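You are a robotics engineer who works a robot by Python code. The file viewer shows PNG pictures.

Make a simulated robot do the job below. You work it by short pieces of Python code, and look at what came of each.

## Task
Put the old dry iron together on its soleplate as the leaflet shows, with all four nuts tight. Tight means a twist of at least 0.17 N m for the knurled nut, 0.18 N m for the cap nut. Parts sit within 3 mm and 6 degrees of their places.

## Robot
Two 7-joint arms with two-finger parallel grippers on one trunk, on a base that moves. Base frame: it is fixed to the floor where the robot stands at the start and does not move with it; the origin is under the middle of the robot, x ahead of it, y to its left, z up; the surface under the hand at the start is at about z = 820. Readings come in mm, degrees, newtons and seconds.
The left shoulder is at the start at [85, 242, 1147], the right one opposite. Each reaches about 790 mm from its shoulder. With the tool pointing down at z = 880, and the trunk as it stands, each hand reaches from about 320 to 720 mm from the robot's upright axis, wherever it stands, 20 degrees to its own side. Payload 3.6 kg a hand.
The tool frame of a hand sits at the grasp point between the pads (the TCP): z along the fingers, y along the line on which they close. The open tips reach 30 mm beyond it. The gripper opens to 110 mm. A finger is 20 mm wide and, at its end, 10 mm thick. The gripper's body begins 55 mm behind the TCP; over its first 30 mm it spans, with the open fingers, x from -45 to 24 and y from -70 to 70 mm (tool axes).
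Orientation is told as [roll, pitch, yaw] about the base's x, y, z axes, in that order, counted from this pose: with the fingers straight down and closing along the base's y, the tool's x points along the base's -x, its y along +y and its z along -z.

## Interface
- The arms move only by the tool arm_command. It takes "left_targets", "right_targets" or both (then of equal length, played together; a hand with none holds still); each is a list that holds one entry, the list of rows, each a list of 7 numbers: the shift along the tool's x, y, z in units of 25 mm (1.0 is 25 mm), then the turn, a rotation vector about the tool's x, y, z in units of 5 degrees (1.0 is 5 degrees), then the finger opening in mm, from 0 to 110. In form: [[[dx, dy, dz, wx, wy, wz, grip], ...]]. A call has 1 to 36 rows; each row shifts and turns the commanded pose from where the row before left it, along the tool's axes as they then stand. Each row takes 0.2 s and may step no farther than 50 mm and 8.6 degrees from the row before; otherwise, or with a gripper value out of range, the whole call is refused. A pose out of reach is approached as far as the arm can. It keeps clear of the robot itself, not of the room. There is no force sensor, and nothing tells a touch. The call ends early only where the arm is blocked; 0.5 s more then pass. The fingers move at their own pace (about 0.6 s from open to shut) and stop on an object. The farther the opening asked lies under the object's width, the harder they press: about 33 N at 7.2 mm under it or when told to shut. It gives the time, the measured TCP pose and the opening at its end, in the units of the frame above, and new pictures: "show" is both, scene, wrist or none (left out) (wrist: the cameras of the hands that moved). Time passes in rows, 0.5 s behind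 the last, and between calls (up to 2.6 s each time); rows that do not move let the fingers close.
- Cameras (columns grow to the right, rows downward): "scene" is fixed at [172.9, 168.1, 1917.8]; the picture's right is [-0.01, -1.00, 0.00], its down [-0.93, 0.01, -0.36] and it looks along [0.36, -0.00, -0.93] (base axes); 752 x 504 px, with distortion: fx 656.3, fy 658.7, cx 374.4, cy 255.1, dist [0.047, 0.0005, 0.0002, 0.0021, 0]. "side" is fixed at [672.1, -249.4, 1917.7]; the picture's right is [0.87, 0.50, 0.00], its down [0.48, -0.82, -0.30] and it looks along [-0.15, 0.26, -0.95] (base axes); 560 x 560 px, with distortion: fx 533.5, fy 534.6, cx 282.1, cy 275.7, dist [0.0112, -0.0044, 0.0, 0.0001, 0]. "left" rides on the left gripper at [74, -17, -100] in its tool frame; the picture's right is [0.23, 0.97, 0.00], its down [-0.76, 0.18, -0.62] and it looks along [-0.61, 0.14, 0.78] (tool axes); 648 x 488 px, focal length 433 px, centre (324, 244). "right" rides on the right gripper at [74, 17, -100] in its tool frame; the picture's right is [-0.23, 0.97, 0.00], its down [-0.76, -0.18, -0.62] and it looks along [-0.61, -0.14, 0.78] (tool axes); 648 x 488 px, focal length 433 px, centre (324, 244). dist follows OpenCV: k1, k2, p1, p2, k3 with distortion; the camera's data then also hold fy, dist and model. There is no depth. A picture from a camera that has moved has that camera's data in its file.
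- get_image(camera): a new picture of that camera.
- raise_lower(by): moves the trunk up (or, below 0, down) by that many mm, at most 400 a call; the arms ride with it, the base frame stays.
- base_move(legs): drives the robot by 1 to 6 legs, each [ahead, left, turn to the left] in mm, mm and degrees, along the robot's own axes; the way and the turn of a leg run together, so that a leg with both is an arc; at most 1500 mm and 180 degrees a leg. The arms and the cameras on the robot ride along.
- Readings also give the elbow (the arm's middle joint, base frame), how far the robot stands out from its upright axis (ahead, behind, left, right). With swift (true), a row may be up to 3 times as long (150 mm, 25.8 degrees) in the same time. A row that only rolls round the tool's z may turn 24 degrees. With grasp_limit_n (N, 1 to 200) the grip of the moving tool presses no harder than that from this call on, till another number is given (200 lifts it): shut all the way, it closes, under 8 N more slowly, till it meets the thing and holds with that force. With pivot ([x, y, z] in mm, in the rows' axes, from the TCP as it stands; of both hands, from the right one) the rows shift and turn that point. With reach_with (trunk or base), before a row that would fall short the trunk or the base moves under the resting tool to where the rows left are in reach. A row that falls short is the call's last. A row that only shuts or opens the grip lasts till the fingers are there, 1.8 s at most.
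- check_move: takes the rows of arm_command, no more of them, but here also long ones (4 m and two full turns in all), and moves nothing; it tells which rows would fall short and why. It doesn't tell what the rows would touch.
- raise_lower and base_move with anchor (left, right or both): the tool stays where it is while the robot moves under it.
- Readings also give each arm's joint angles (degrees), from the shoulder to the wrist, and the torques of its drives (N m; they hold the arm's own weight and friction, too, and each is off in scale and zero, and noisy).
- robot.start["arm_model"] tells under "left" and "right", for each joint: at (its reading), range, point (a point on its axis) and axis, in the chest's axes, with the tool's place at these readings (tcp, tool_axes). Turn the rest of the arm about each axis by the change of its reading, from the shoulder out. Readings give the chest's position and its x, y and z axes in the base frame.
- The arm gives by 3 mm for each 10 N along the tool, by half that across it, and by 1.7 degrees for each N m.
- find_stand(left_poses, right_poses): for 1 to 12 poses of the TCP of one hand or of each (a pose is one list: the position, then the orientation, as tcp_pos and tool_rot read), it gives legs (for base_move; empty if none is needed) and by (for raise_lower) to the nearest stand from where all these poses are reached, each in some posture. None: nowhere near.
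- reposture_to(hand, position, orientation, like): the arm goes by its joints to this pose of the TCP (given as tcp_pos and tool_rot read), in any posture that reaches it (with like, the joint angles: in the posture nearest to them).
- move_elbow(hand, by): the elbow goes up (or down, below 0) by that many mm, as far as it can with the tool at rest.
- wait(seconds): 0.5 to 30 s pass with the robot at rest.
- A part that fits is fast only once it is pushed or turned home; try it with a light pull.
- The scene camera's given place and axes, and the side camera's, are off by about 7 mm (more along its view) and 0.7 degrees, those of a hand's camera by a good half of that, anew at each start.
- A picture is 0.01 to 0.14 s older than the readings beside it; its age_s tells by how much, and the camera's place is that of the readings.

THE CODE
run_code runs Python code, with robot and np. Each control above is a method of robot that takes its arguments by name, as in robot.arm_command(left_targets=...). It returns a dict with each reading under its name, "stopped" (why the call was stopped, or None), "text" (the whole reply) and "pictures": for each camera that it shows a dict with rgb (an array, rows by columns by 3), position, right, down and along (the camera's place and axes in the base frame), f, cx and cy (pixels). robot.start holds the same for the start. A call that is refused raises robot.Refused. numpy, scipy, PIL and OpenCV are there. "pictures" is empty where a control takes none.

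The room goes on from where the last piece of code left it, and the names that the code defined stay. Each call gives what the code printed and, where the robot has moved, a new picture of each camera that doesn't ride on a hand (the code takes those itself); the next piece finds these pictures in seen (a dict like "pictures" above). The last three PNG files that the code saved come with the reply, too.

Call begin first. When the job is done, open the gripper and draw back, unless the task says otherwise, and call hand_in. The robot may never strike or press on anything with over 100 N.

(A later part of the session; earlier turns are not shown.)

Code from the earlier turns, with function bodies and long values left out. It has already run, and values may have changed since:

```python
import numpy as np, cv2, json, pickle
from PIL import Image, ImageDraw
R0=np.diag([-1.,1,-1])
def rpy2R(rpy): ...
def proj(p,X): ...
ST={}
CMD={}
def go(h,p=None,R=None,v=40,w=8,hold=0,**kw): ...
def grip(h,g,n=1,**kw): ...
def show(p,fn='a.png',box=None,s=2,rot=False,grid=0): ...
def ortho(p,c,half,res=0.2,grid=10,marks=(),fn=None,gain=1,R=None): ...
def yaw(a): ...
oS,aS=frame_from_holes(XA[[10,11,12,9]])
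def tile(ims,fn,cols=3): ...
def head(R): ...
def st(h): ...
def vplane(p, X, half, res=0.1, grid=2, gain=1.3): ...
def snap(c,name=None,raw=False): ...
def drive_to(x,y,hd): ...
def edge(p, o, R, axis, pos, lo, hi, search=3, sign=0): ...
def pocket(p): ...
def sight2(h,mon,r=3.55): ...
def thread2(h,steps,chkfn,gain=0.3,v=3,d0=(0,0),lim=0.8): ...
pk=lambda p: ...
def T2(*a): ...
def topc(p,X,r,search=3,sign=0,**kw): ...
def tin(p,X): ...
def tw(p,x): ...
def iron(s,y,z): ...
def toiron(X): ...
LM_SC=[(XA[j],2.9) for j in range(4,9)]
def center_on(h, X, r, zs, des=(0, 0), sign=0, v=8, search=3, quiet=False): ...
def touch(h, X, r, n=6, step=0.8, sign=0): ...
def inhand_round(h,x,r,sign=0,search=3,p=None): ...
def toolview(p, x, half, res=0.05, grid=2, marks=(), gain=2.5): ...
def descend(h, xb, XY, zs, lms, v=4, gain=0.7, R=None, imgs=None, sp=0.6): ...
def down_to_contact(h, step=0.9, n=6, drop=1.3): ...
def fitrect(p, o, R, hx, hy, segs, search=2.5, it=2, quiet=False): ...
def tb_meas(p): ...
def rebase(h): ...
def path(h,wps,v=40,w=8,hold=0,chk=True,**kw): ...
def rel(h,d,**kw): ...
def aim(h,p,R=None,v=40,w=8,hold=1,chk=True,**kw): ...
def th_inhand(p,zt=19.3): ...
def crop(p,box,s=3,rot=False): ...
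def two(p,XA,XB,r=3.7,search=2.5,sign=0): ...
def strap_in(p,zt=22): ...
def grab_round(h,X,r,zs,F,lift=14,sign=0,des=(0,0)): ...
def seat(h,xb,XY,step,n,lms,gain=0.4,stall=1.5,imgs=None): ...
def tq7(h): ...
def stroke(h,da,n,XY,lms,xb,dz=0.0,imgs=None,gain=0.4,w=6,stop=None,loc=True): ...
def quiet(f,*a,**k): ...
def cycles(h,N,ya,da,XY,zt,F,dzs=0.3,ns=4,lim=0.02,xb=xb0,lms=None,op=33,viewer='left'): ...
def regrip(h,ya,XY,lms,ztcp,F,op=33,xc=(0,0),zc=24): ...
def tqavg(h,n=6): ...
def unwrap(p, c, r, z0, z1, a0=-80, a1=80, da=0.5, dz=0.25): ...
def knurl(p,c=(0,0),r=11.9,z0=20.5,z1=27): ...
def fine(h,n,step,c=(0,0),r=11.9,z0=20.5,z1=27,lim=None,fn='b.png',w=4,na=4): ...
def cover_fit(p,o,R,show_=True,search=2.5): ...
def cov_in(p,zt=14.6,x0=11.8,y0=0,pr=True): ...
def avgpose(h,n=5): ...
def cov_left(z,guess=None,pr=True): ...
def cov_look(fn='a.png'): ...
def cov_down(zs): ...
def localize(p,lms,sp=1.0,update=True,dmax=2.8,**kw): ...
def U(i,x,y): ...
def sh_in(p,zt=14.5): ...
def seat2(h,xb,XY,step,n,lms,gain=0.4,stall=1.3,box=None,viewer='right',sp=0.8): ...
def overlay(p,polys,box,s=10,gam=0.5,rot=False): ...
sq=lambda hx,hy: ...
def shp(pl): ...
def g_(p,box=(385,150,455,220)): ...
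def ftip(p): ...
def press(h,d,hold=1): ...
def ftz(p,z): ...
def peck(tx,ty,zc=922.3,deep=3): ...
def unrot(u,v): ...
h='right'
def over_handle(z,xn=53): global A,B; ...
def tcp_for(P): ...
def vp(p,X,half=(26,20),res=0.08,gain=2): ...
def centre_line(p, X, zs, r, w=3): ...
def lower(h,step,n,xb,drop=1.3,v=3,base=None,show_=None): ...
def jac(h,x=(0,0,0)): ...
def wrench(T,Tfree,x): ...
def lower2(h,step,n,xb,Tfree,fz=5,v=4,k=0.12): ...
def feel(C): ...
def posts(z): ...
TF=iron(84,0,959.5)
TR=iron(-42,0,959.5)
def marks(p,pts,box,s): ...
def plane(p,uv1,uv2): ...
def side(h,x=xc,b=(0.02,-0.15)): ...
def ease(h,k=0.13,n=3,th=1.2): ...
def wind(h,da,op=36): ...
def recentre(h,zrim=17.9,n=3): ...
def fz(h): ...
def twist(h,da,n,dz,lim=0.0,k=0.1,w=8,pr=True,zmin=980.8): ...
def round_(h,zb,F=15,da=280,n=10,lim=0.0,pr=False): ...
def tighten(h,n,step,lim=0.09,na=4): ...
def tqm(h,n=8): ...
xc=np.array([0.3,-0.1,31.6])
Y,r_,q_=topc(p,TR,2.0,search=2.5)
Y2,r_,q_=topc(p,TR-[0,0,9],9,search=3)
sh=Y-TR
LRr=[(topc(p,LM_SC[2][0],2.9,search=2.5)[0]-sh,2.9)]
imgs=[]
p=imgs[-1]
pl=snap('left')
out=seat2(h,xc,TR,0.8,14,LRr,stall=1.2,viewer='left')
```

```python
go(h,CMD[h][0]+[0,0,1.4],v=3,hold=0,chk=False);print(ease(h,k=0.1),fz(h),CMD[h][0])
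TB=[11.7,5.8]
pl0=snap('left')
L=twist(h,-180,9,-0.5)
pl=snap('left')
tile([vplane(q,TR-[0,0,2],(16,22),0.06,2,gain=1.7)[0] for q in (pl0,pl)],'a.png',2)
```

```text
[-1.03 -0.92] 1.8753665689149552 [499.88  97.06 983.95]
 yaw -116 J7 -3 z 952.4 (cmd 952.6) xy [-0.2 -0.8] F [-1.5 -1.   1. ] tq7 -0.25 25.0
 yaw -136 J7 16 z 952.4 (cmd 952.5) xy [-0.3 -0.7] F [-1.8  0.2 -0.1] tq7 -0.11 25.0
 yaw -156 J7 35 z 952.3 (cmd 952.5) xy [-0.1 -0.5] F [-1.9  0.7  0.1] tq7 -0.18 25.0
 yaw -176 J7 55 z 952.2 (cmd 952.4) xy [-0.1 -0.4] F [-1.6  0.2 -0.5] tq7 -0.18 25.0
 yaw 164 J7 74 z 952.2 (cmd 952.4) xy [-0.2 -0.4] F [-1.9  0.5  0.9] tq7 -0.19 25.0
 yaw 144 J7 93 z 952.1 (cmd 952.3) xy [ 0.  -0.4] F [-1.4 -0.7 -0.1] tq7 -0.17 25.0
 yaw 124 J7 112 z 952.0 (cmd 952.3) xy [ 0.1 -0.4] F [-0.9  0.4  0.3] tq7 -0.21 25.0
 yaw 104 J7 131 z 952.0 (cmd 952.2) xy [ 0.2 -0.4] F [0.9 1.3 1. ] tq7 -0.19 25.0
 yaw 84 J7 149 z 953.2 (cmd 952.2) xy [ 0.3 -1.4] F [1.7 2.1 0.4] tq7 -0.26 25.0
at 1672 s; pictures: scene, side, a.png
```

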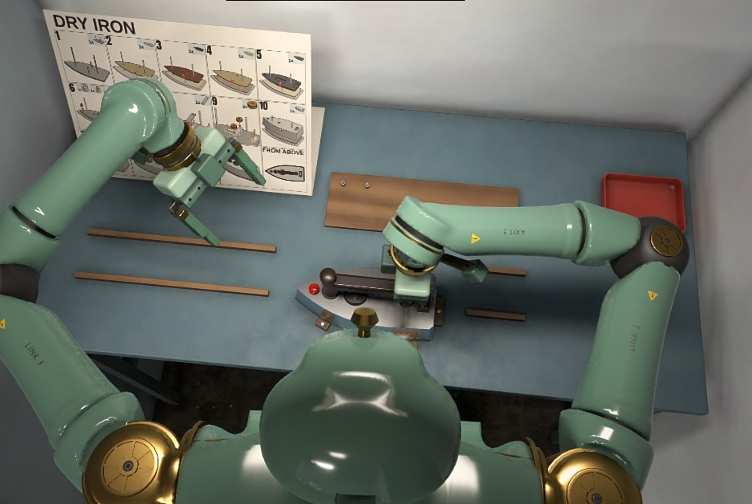

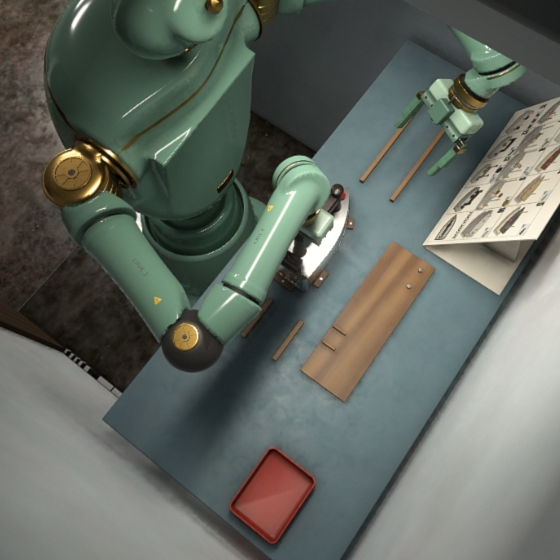

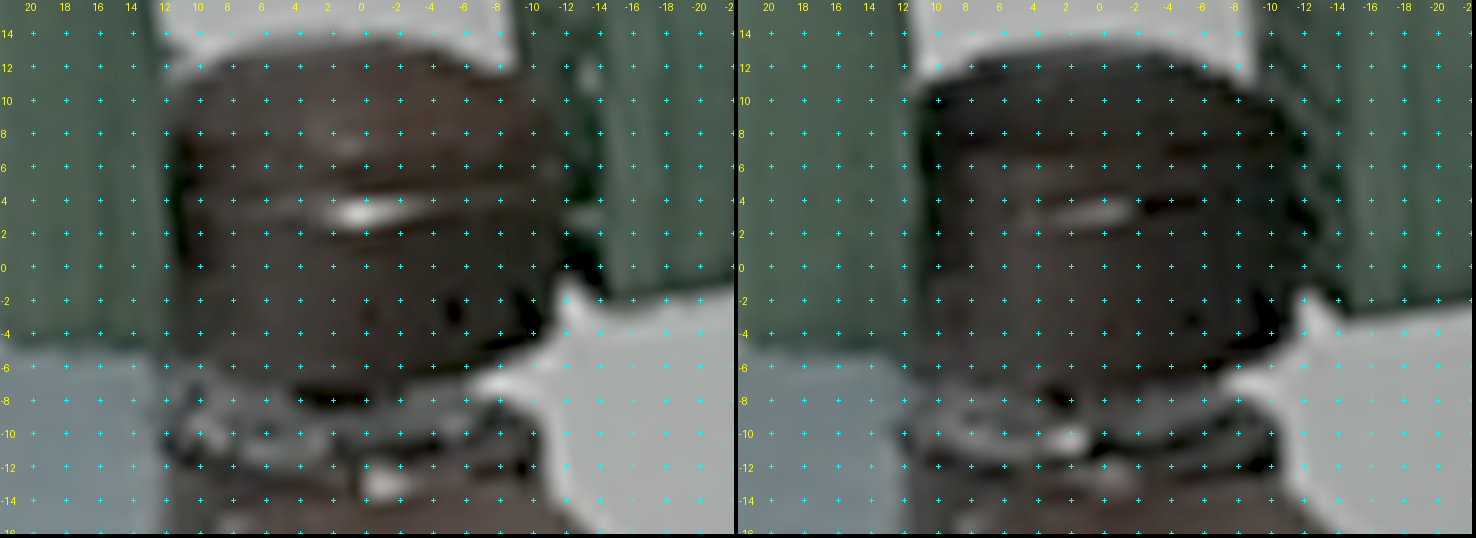

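```python
ims=[]
for zb in (952.7,952.0,951.3):
    L,pl=round_(h,zb);ims.append(vplane(pl,TR-[0,0,2],(16,22),0.075,2,gain=1.7)[0])
    if L[-1,2]>0: break
tile(ims,'a.png',3)
```

```text
centred [ 0.35  0.32 17.9 ] 12.41 0.58
z [952.  951.4] cmd 951.0 tq7 [-0.24 -0.22 -0.3  -0.28 -0.18 -0.2  -0.26 -0.22 -0.16 -0.15] mean -0.22 Fz [-0. -0. -1.  2. -1.  2.  1.  0. -3. -1.] Fxy max 2.9
 centred [ 0.53  0.05 17.9 ] 12.48 0.58
z [951.1 950.3] cmd 950.6 tq7 [-0.22 -0.25 -0.26 -0.18 -0.18 -0.19 -0.21 -0.16 -0.11 -0.15] mean -0.19 Fz [ 2. -2.  1.  1.  1. -1.  1.  0.  1.  1.] Fxy max 2.5
 centred [-0.18 -0.11 17.9 ] 12.41 0.58
z [950.6 949.9] cmd 950.3 tq7 [-0.11 -0.15 -0.24 -0.14 -0.18 -0.28 -0.21 -0.13 -0.29 -0.21] mean -0.19 Fz [ 1.  1. -0.  3.  1.  1. -1.  0.  2.  1.] Fxy max 2.7
at 1740 s; pictures: scene, side, a.png
```

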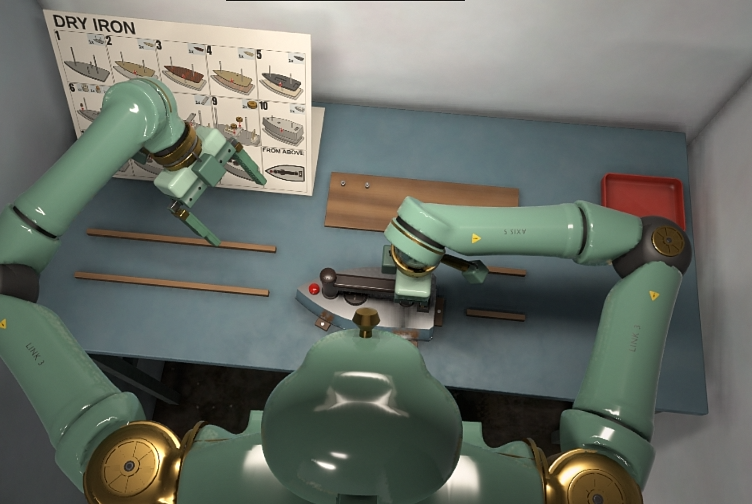

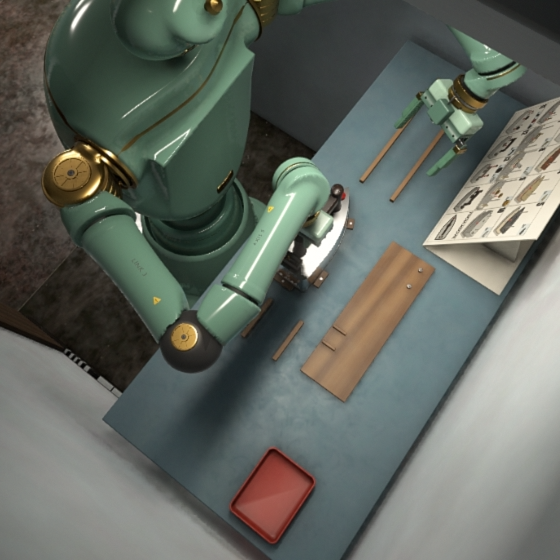

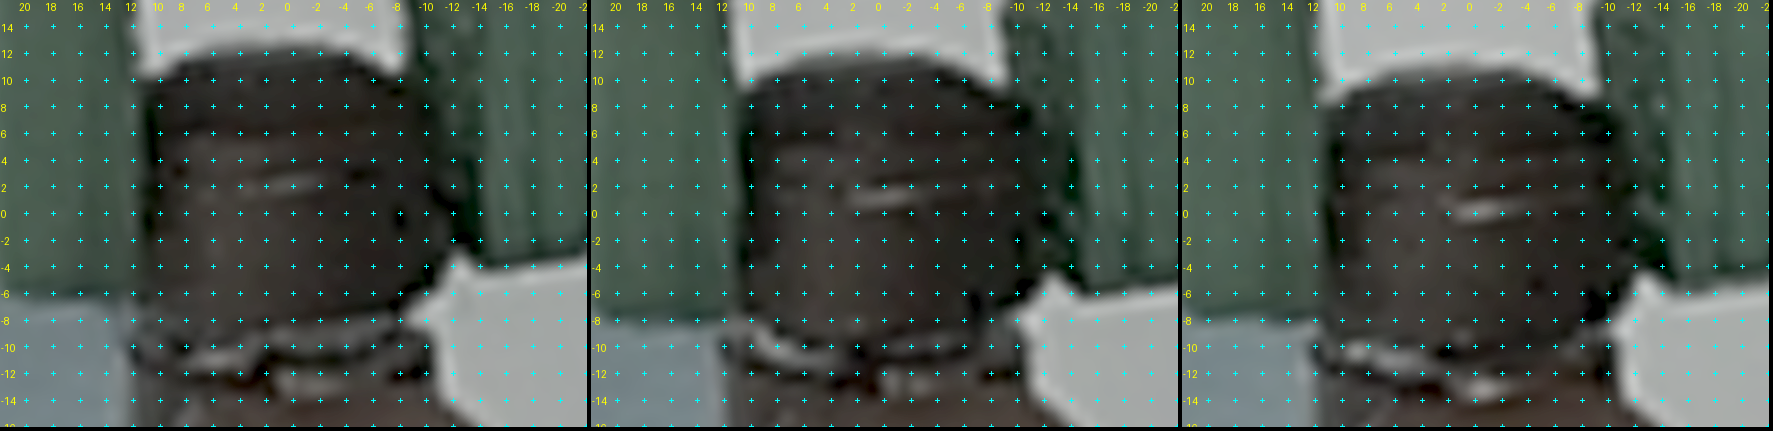

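```python
ims=[]
for zb in (950.8,950.2):
    L,pl=round_(h,zb,n=14);ims.append(vplane(pl,TR-[0,0,2],(16,22),0.06,2,gain=1.7)[0])
    if L[-1,2]>0: break
tile(ims,'a.png',2);print(head(CMD[h][1]@R0.T))
```

```text
centred [ 0.   -0.19 17.9 ] 12.41 0.6
z [950.1 949.7] cmd 949.5 tq7 [-0.27 -0.17 -0.18 -0.19 -0.22 -0.16 -0.29 -0.18 -0.23 -0.24 -0.11 -0.24 -0.17 -0.28] mean -0.21 Fz [-2.  2.  1.  2.  1.  2. -0. -1.  1. -3. -2.  1.  2.  0.] Fxy max 2.0
 centred [ 0.55 -0.2  17.9 ] 12.28 0.58
 TORQUE
z [950.7 950.2] cmd 949.5 tq7 [-0.14 -0.22 -0.14 -0.14 -0.19 -0.06 -0.01  0.03] mean -0.11 Fz [-1. -1.  3.  2.  3. -1. -1.  2.] Fxy max 3.0
-156.00000000000003
at 1785 s; pictures: scene, side, a.png
```

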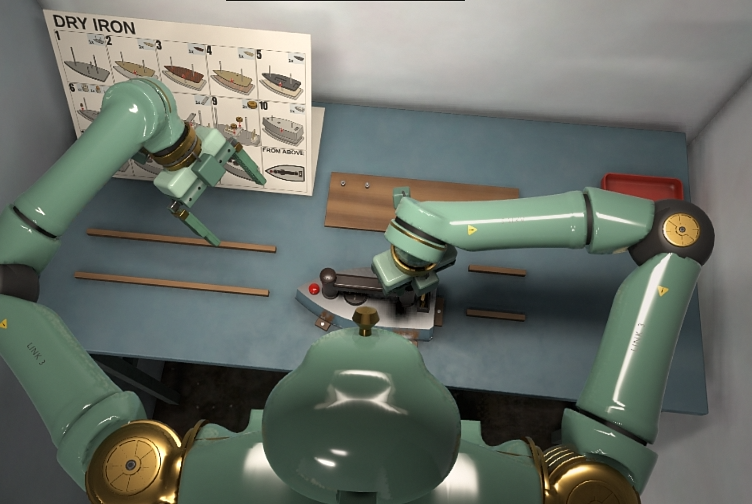

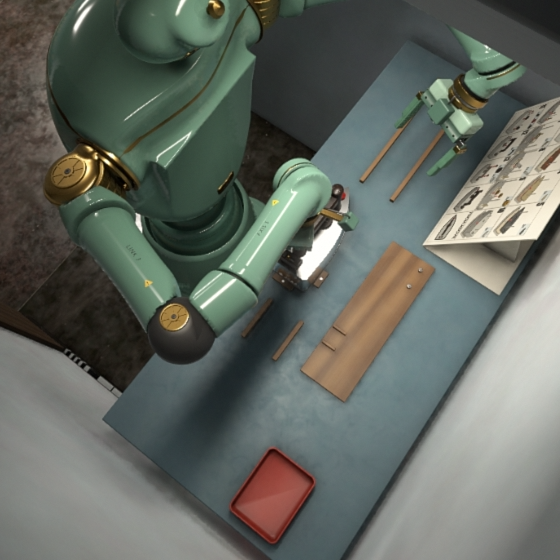

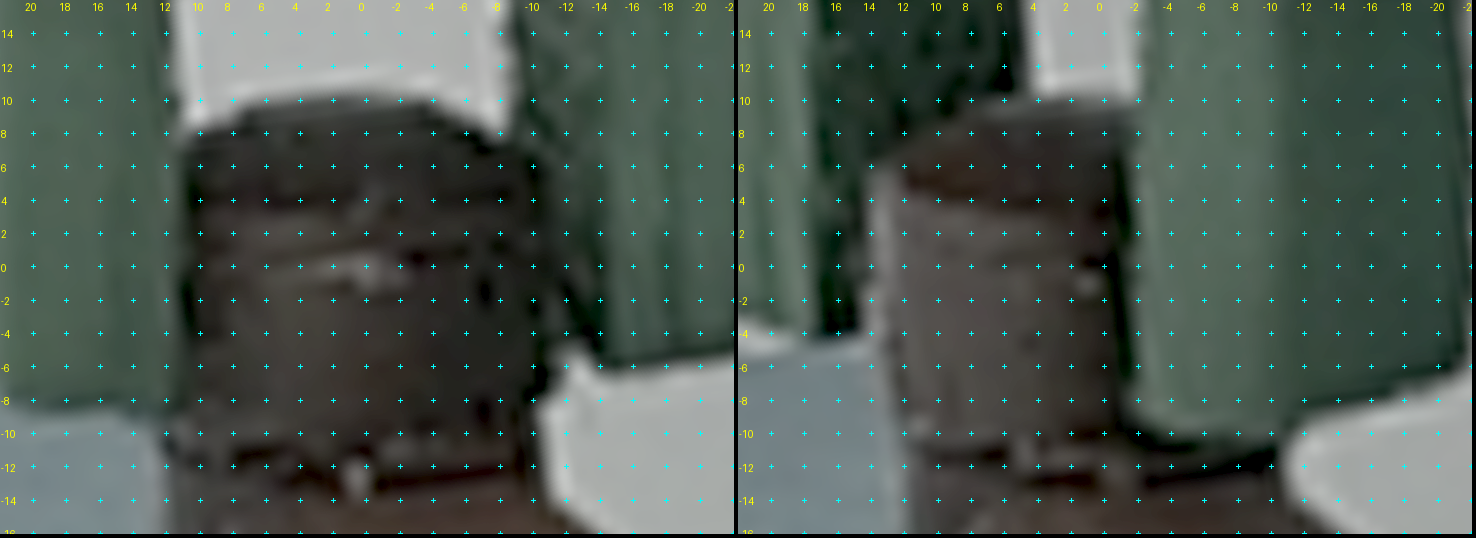

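```python
grip(h,36,1,tol=10);go(h,np.r_[CMD[h][0][:2],949.8+31.3],v=3,hold=0,chk=False)
wind(h,100);p=recentre(h)
print('open tq7',ST[h+'_joint torques'][6])
grip(h,0,2,grasp_limit_n=200);print(ST[h+'_opening'],ST[h+'_joint torques'],head(CMD[h][1]@R0.T))
ims,T=tighten(h,24,-5,lim=0.10)
from PIL import ImageEnhance
K=np.array([knurl(q,(0.2,0),13,23,29) for q in ims]);Image.fromarray(np.clip(128+K*1200,0,255).astype(np.uint8)).resize((1280,30*len(K)),Image.NEAREST).save('b.png')
tile([ImageEnhance.Brightness(crop(q,(290,130,390,240),3)).enhance(2) for q in ims[-6:]],'a.png',6)
```

```text
centred [ 0.09 -0.19 17.9 ] 12.31 0.67
open tq7 -0.18
24.8 [11.66, 1.33, 4.98, -1.5, 0.2, -0.06, -0.3] -56.00000000000003
-61: -0.08 (lag 0.4) | -66: 0.13 (lag 0.3) | -71: 0.07 (lag 0.5) | -76: -0.14 (lag 0.4) | -81: -0.01 (lag 0.8) | -86: 0.10 (lag 0.8) | -91: 0.03 (lag 0.7) | -96: 0.01 (lag 0.3) | -101: 0.15 (lag 0.8) | -106: 0.01 (lag 0.3) | -111: 0.15 (lag 0.9) | -116: 0.18 (lag 1.0) | TIGHT

means of 4 [-0.01, 0.03, 0.12] 24.6 Fz -0.7150537634408618
at 1801 s; pictures: scene, side, b.png, a.png
```

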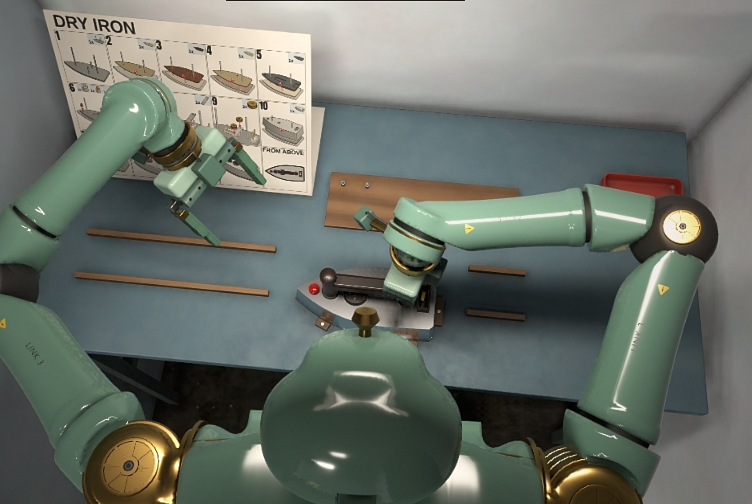

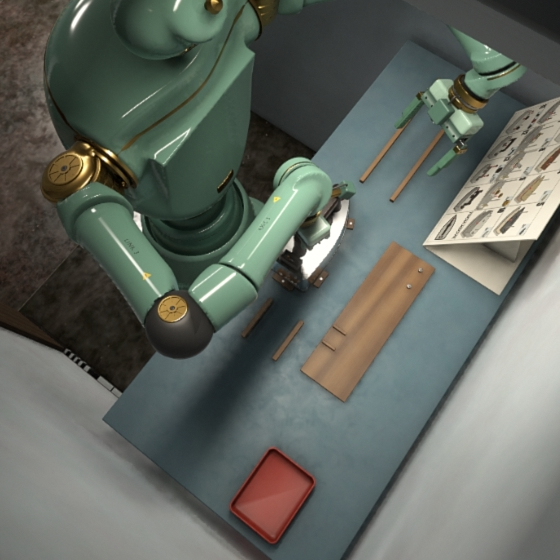

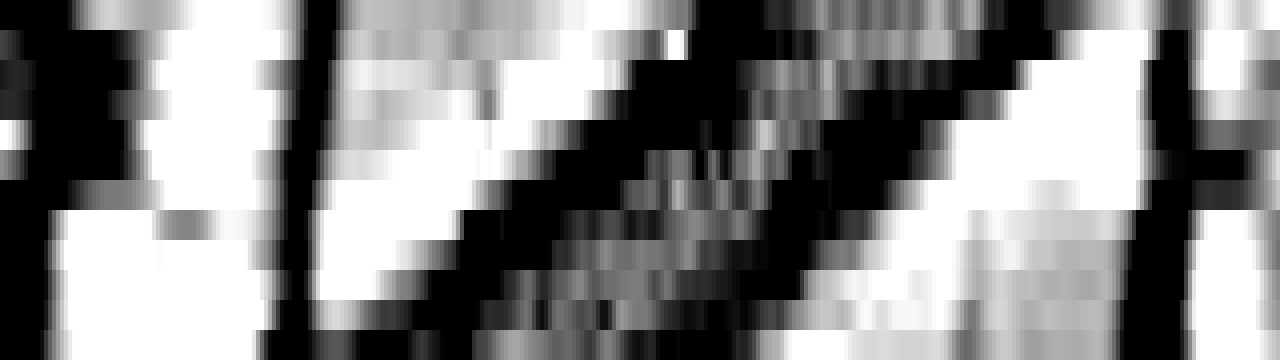

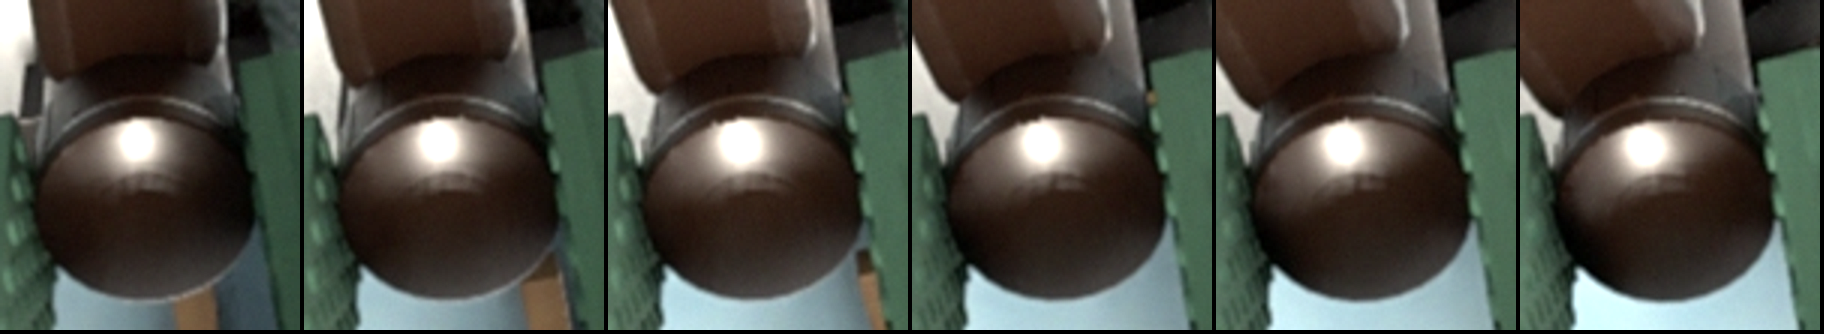

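```python
grip(h,38,1,tol=10)
rel(h,[0,0,25],v=6,hold=0,chk=False);rel(h,[0,0,15],v=10,hold=0,chk=False)
TT=TF;TB=[12.6,6.2]
aim(h,TF+[0,0,62],yaw(aS+180+15),v=20,w=6);st(h)
X,p=center_on(h,np.r_[TF[:2],964.0],12.25,[45,32,22],v=8,search=2.5)
pl=snap('left')
tile([crop(p,(260,90,420,250),4),vplane(pl,TF-[0,0,2],(18,24),0.056,2,gain=1.7)[0]],'a.png',2)
```

```text
right t 1805.9 pos [513.5, 222.8, 1023.3] rot [-0.1, -0.3, -81.4] open 38.4 cmd [ 510.7   222.65 1021.29] J [120, 0, -98, 96, -100, 97, -39] elbowgap 321
 top [514.28 223.9  964.  ] 12.69 0.54 in tool [ 0.02  2.07 45.4 ]
 top [513.72 223.24 964.  ] 12.34 0.5 in tool [ 0.35  1.82 31.66]
 top [513.36 223.4  964.  ] 12.31 0.56 in tool [ 0.15  1.19 21.93]
at 1808 s; pictures: scene, side, a.png
```

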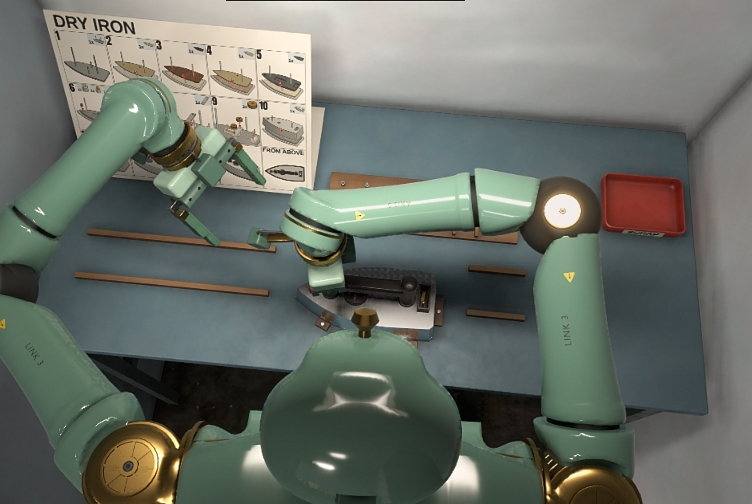

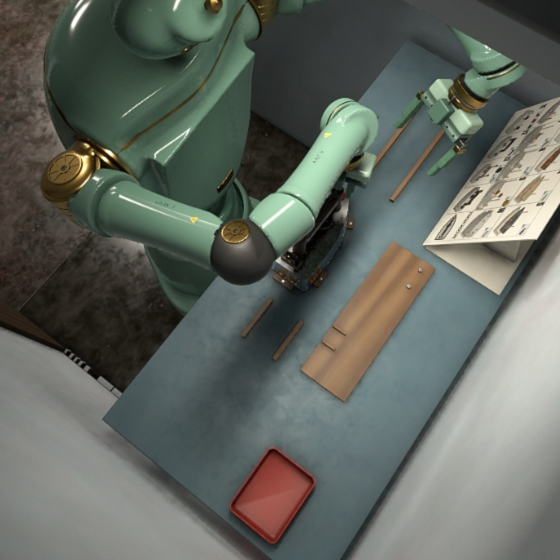

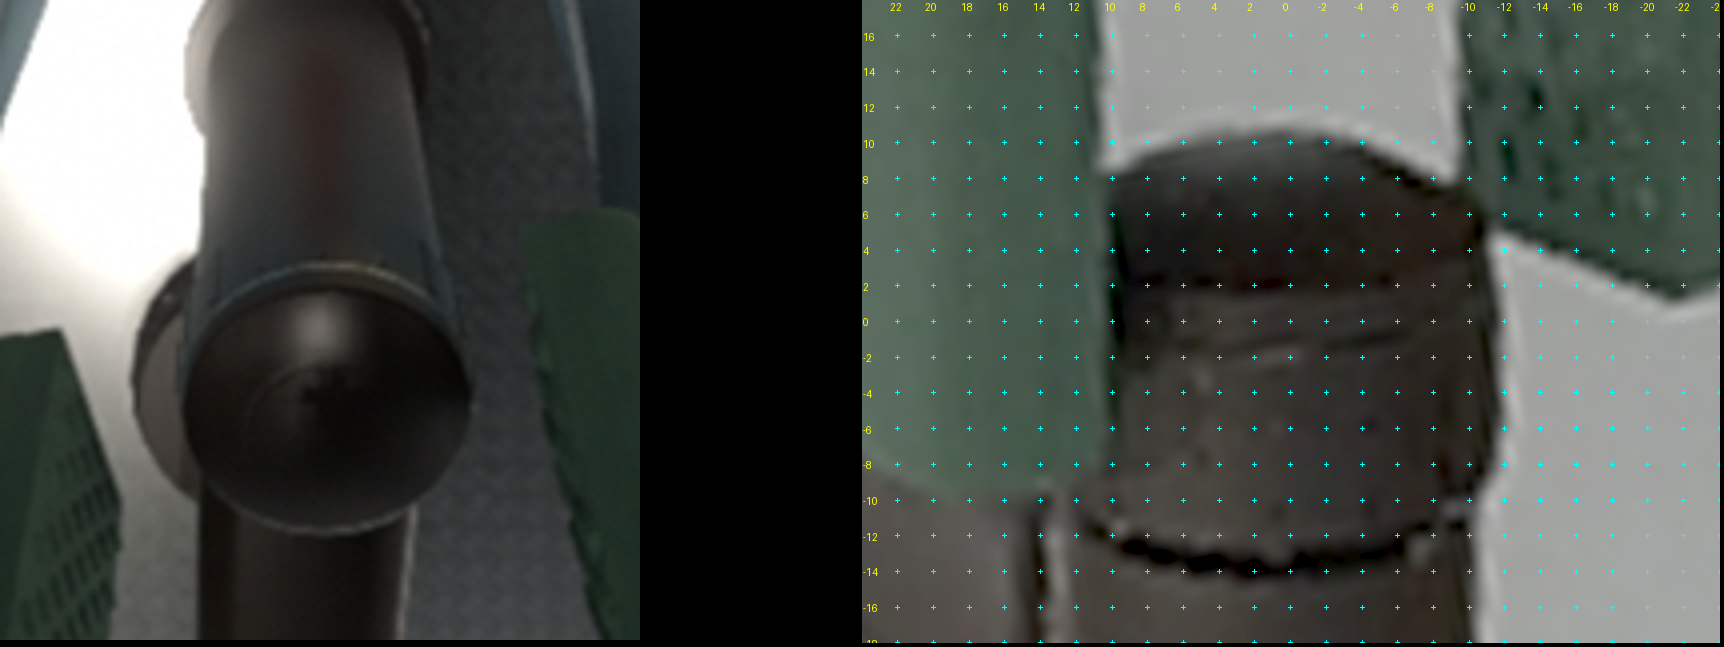

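```python
go(h,CMD[h][0]+p['tcp'][1]@np.array([0.1,1.1,3.8]),v=3,hold=1,chk=False)
p=recentre(h,18.1);st(h)
print('free',tqm(h,4))
grip(h,0,2,grasp_limit_n=200);print(ST[h+'_opening'],ST[h+'_joint torques'])
ims,T=tighten(h,6,-2.5,lim=0.12,na=4)
grip(h,40,1,tol=10)
rel(h,[0,0,25],v=6,hold=0,chk=False);rel(h,[0,0,40],v=15,hold=1,chk=False);st(h)
```

```text
centred [-0.73 -0.47 18.1 ] 12.28 0.52
right t 1809.2 pos [513.5, 223.4, 981.7] rot [-0.1, -0.3, -81.4] open 38.4 cmd [512.13 222.78 980.3 ] J [116, 0, -101, 97, -103, 93, -36] elbowgap 321
free (-0.212, 0.045)
24.6 [13.12, 3.69, 6.1, -1.53, -0.42, -0.11, -0.21]
-84: 0.06 (lag 0.5) | -86: 0.17 (lag 0.4) | -89: 0.06 (lag 0.9) | -91: -0.03 (lag 0.3) | -94: 0.14 (lag 0.6) | -96: 0.15 (lag 0.6) | 
means of 4 [0.07, 0.15] 24.6 Fz -3.409090909090909
right t 1819.5 pos [512.9, 224.1, 1048.7] rot [-0.4, -0.2, -96.4] open 39.6 cmd [ 511.98  223.05 1045.3 ] J [122, 0, -96, 94, -99, 100, -27] elbowgap 320
at 1820 s; pictures: scene, side
```

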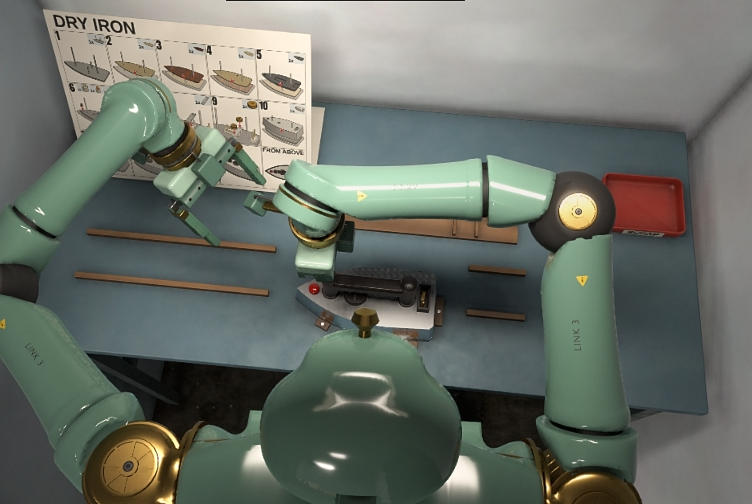

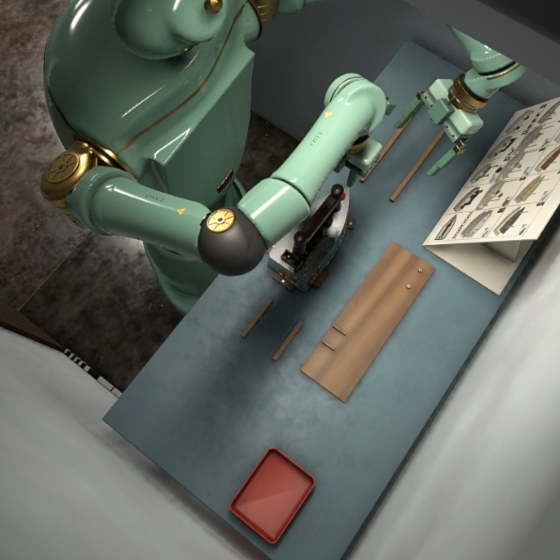

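```python
grip(h,110,1)
aim(h,[520,110,1075],yaw(180),v=25,w=8)
aim(h,[515,100,1075],yaw(aS+10),v=25,w=8);st(h)
p=snap(h,'fin0');q,n=localize(p,LM_SC[:4],sp=1.0,search=2.5,update=False)
for nm,X,r in (('capR',iron(-42,0,964),12.25),('capF',iron(84,0,964),12.25)):
    Y=topc(q,X,r,search=2.5);print(nm,toiron(Y[0]),Y[1:])
show(p,'a.png')
aim(h,[632,-83,1066],rpy2R([0,-18,120]),v=25,w=6);st(h)
show(snap('right','fin1'),'b.png',box=(260,80,480,330),s=4,rot=True)
show(snap('left','fin2'),'c.png',box=(220,30,420,310),s=4,rot=True)
```

```text
right t 1826.2 pos [515.1, 99.5, 1075.5] rot [-0.1, -0.1, 93.6] open 110.0 cmd [ 514.55  100.99 1076.17] J [119, 23, -87, 111, -108, 114, 134] elbowgap 195
 localize n 2 d [-1.23  0.62 -0.4 ] [0.01 0.02 0.02] px 0.19
capR [-42.61   0.06 964.  ] (np.float64(12.63), np.float64(0.46))
capF [ 83.57  -0.67 964.  ] (np.float64(12.19), np.float64(0.73))
right t 1828.7 pos [631.2, -82.2, 1064.3] rot [0.0, -18.1, 120.1] open 110.0 cmd [ 631.46  -81.56 1066.72] J [116, 44, -96, 83, -100, 115, 59] elbowgap 96
at 1829 s; pictures: scene, side, a.png, b.png, c.png
```

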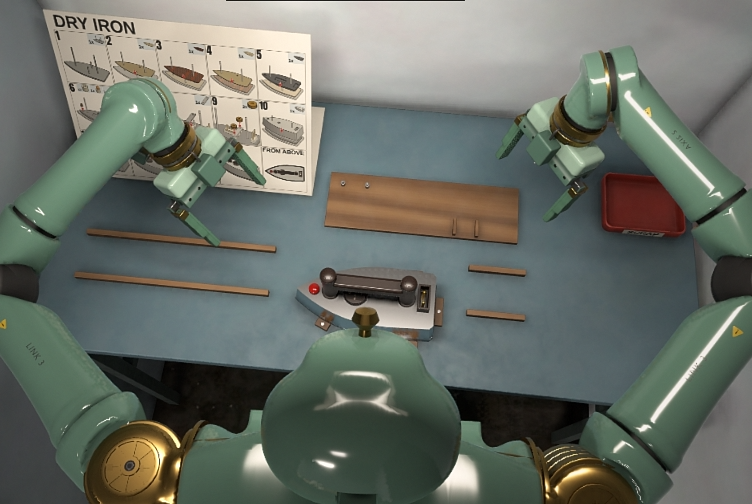

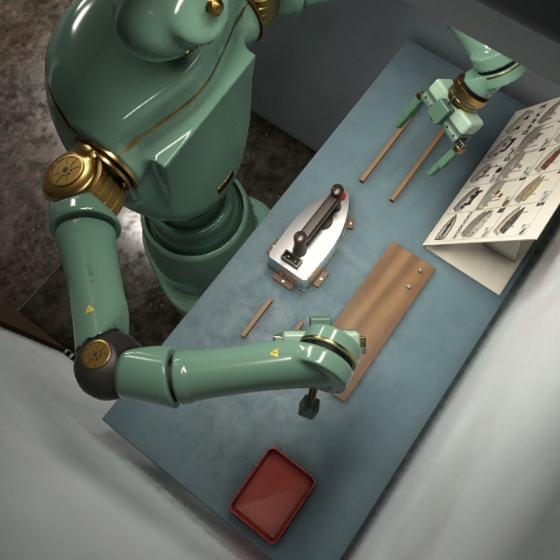

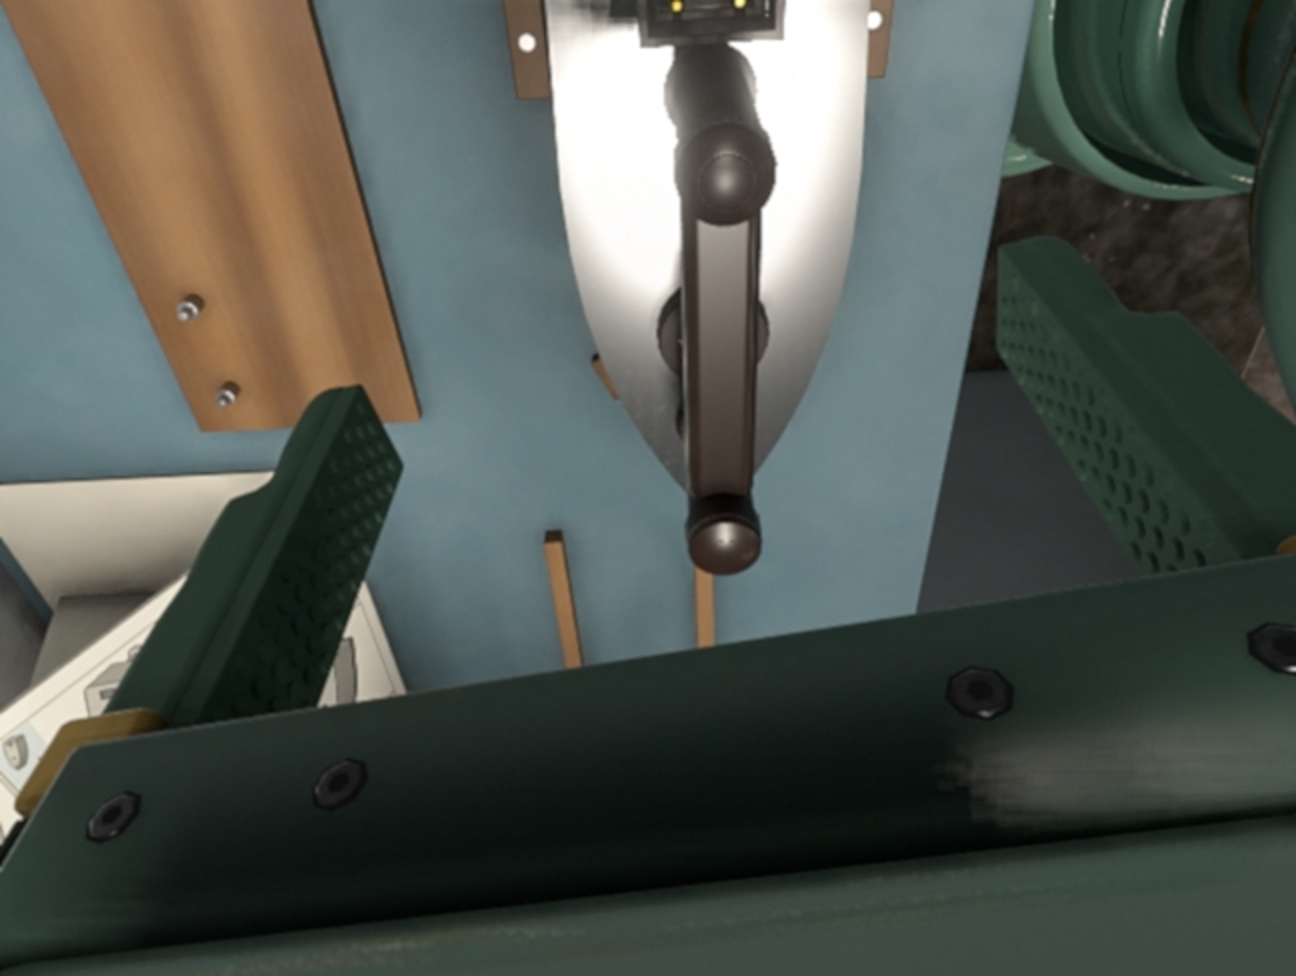

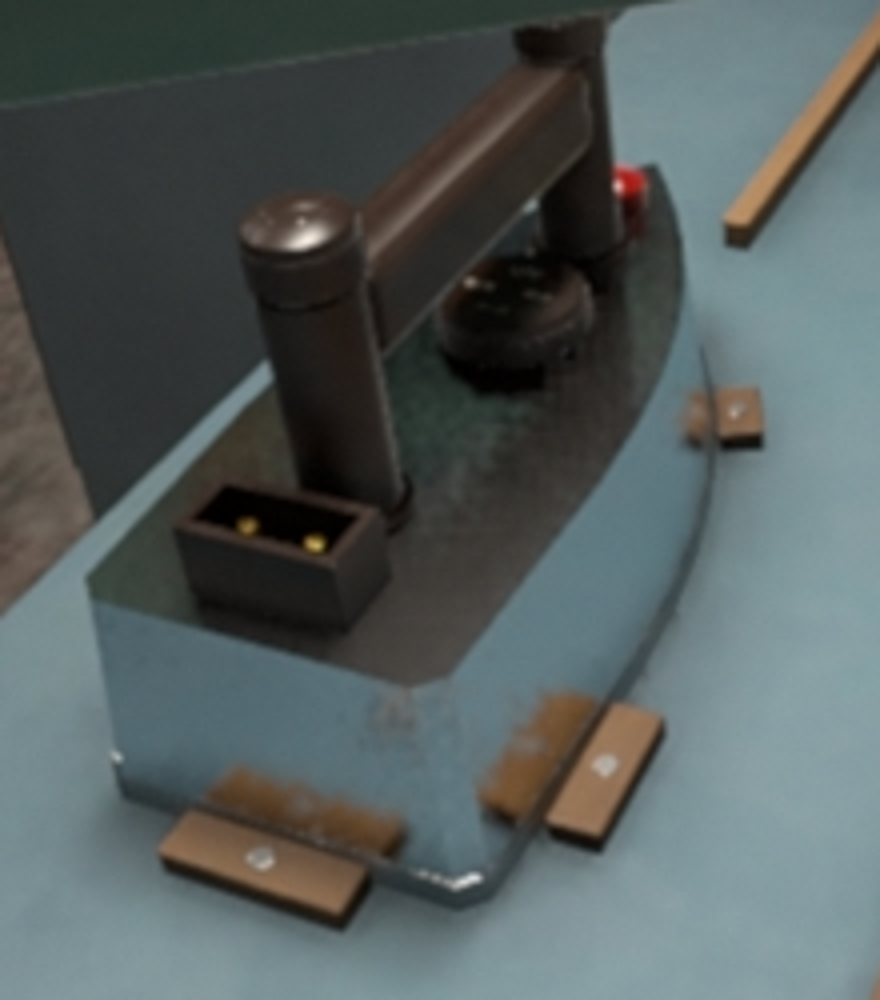

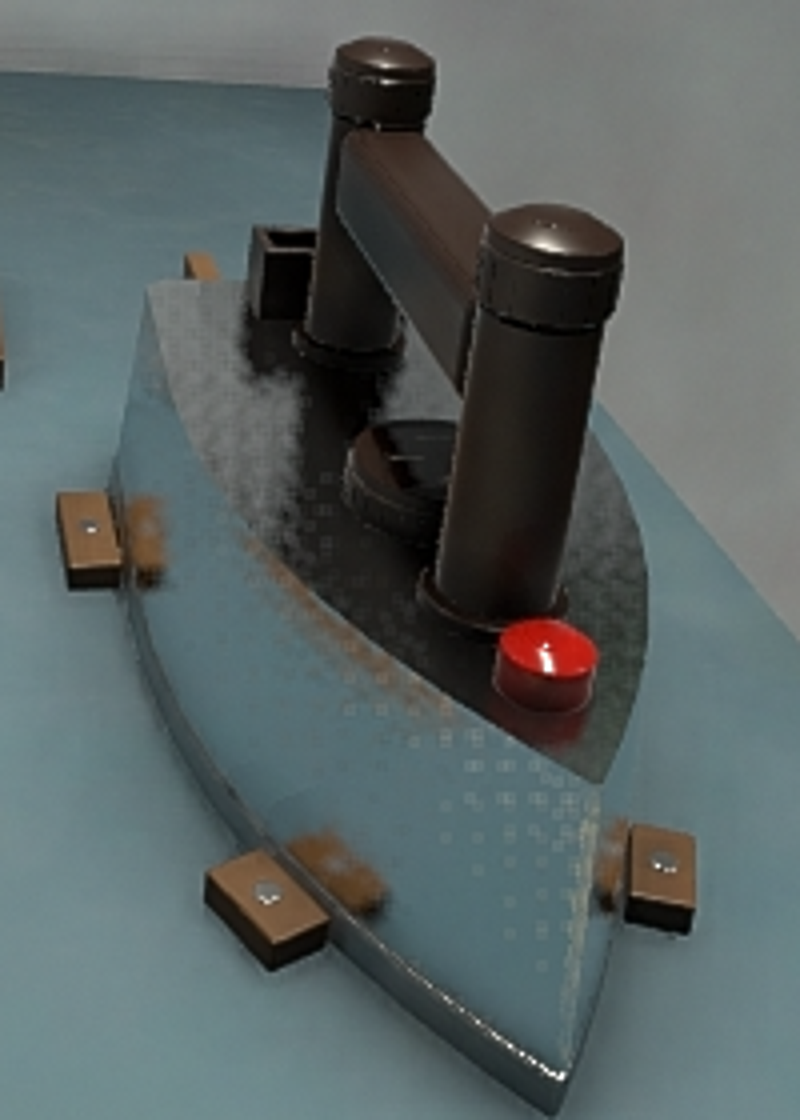

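```python
aim('left',[590,370,1080],rpy2R([0,-20,-110]),v=25,w=6)
drive_to(15,178,-3.2)
s0=robot.start['pictures']['scene']['rgb'];s1=snap('scene')['rgb']
Image.fromarray(np.vstack([s0[:420],s1[:420]])).resize((1504,1680),Image.LANCZOS).save('a.png')
```

```text
None [14.1, 181.3, -3.2] [612.0, 316.0, 553.0, 504.0]
left t 1831.2 pos [488.4, 373.9, 1080.4] rot [0.2, -19.7, -110.3] open 110.1 cmd [ 488.4  373.9 1080.4] J [106, 55, -75, 105, 153, -117, -13] elbowgap 98
right t 1831.2 pos [530.6, -79.9, 1063.6] rot [-0.1, -18.0, 120.1] open 110.0 cmd [ 530.6  -79.9 1063.6] J [116, 44, -96, 83, -100, 115, 59] elbowgap 90
at 1831 s; pictures: scene, side, a.png
```

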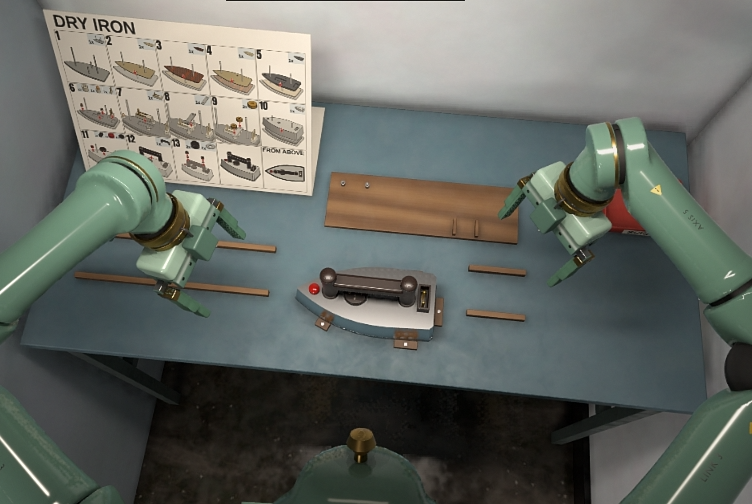

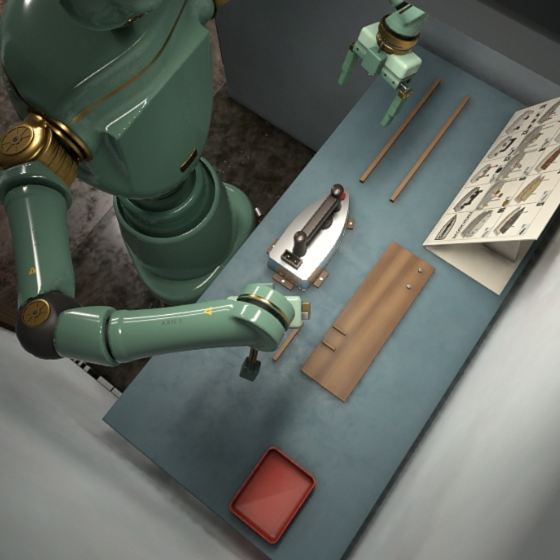

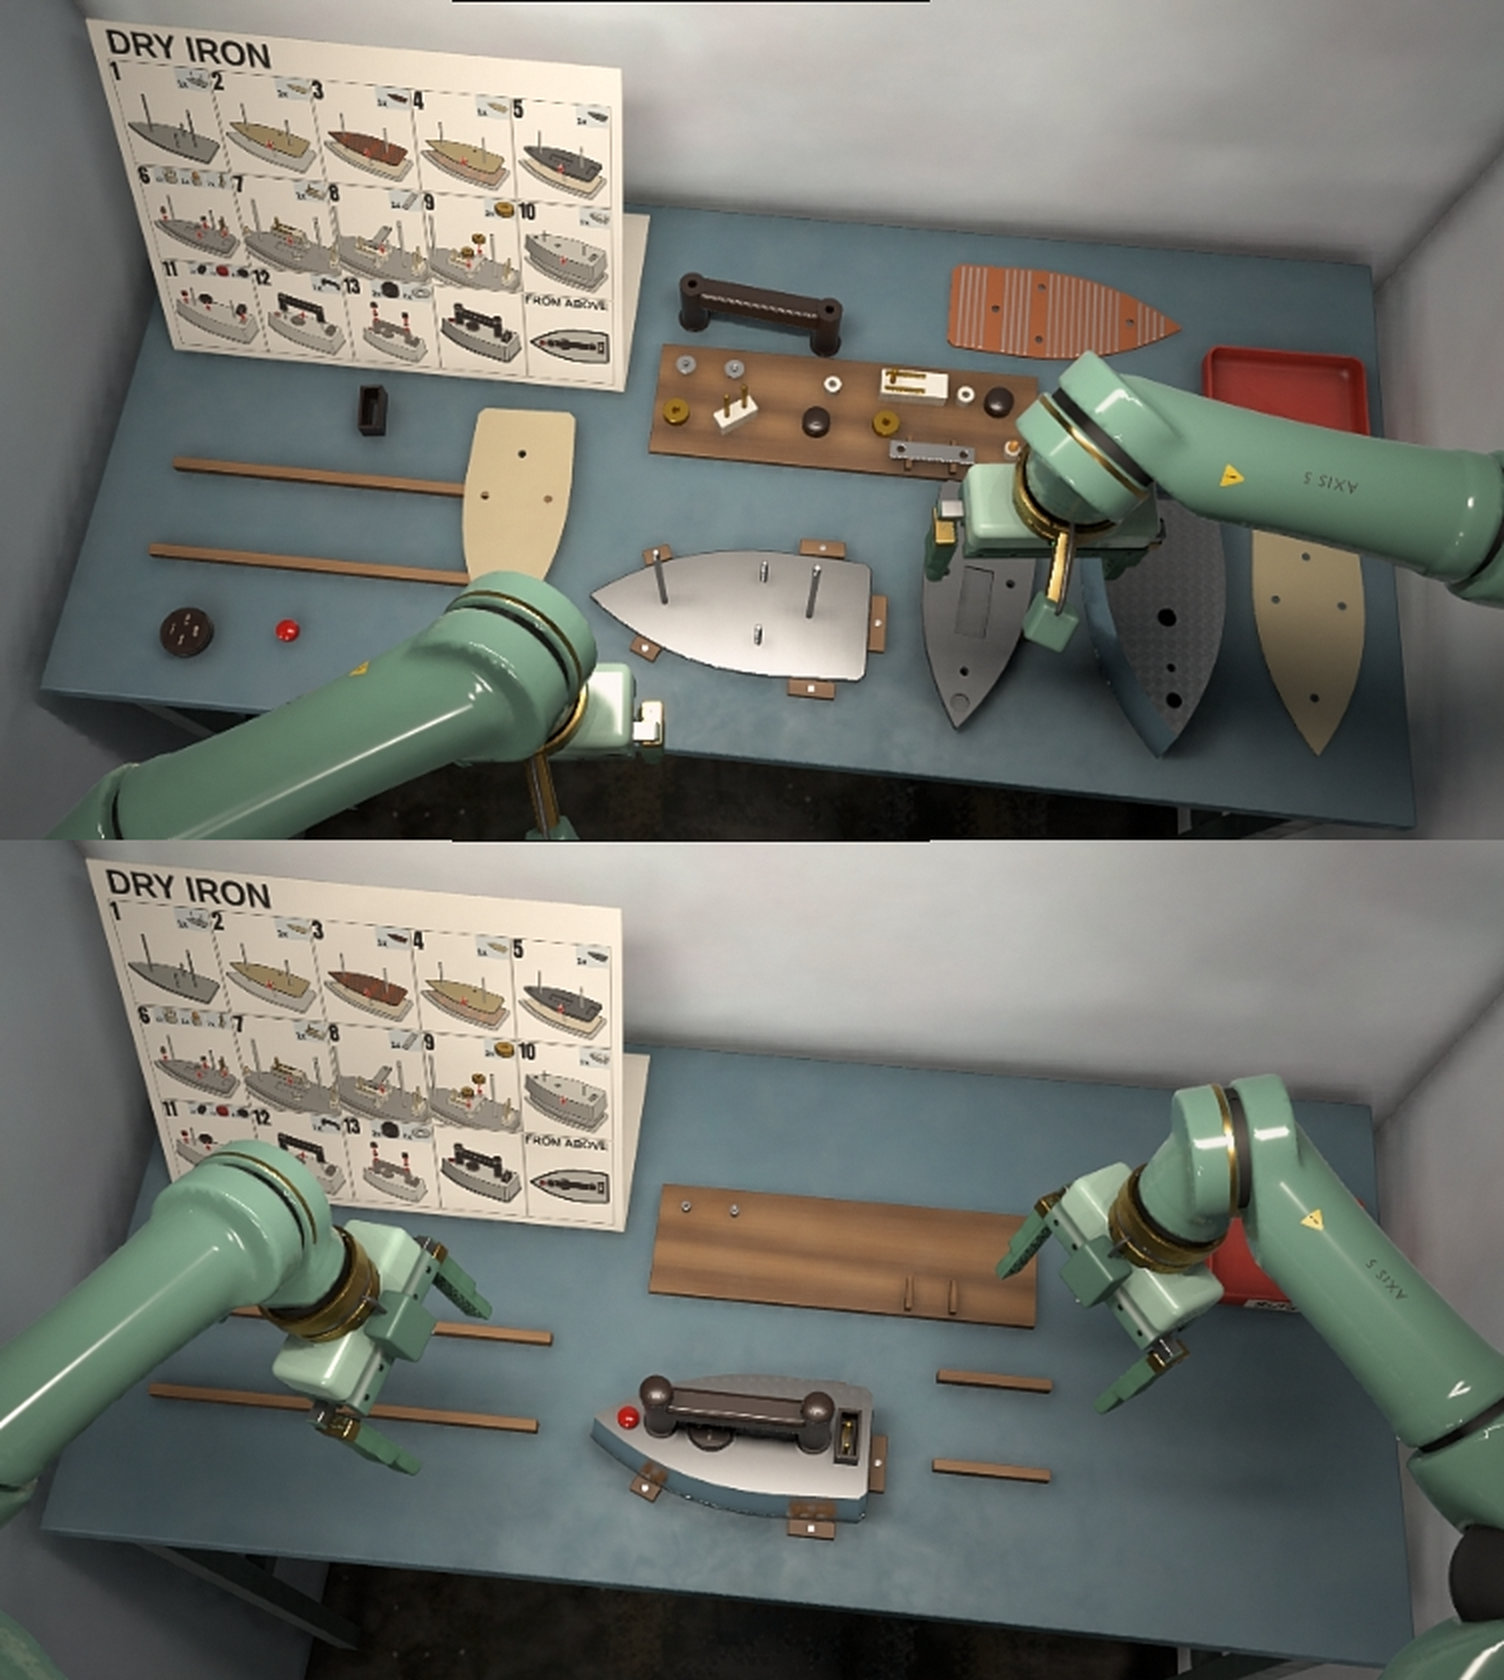

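Request:
hand_in()

```text
Handed in.
```

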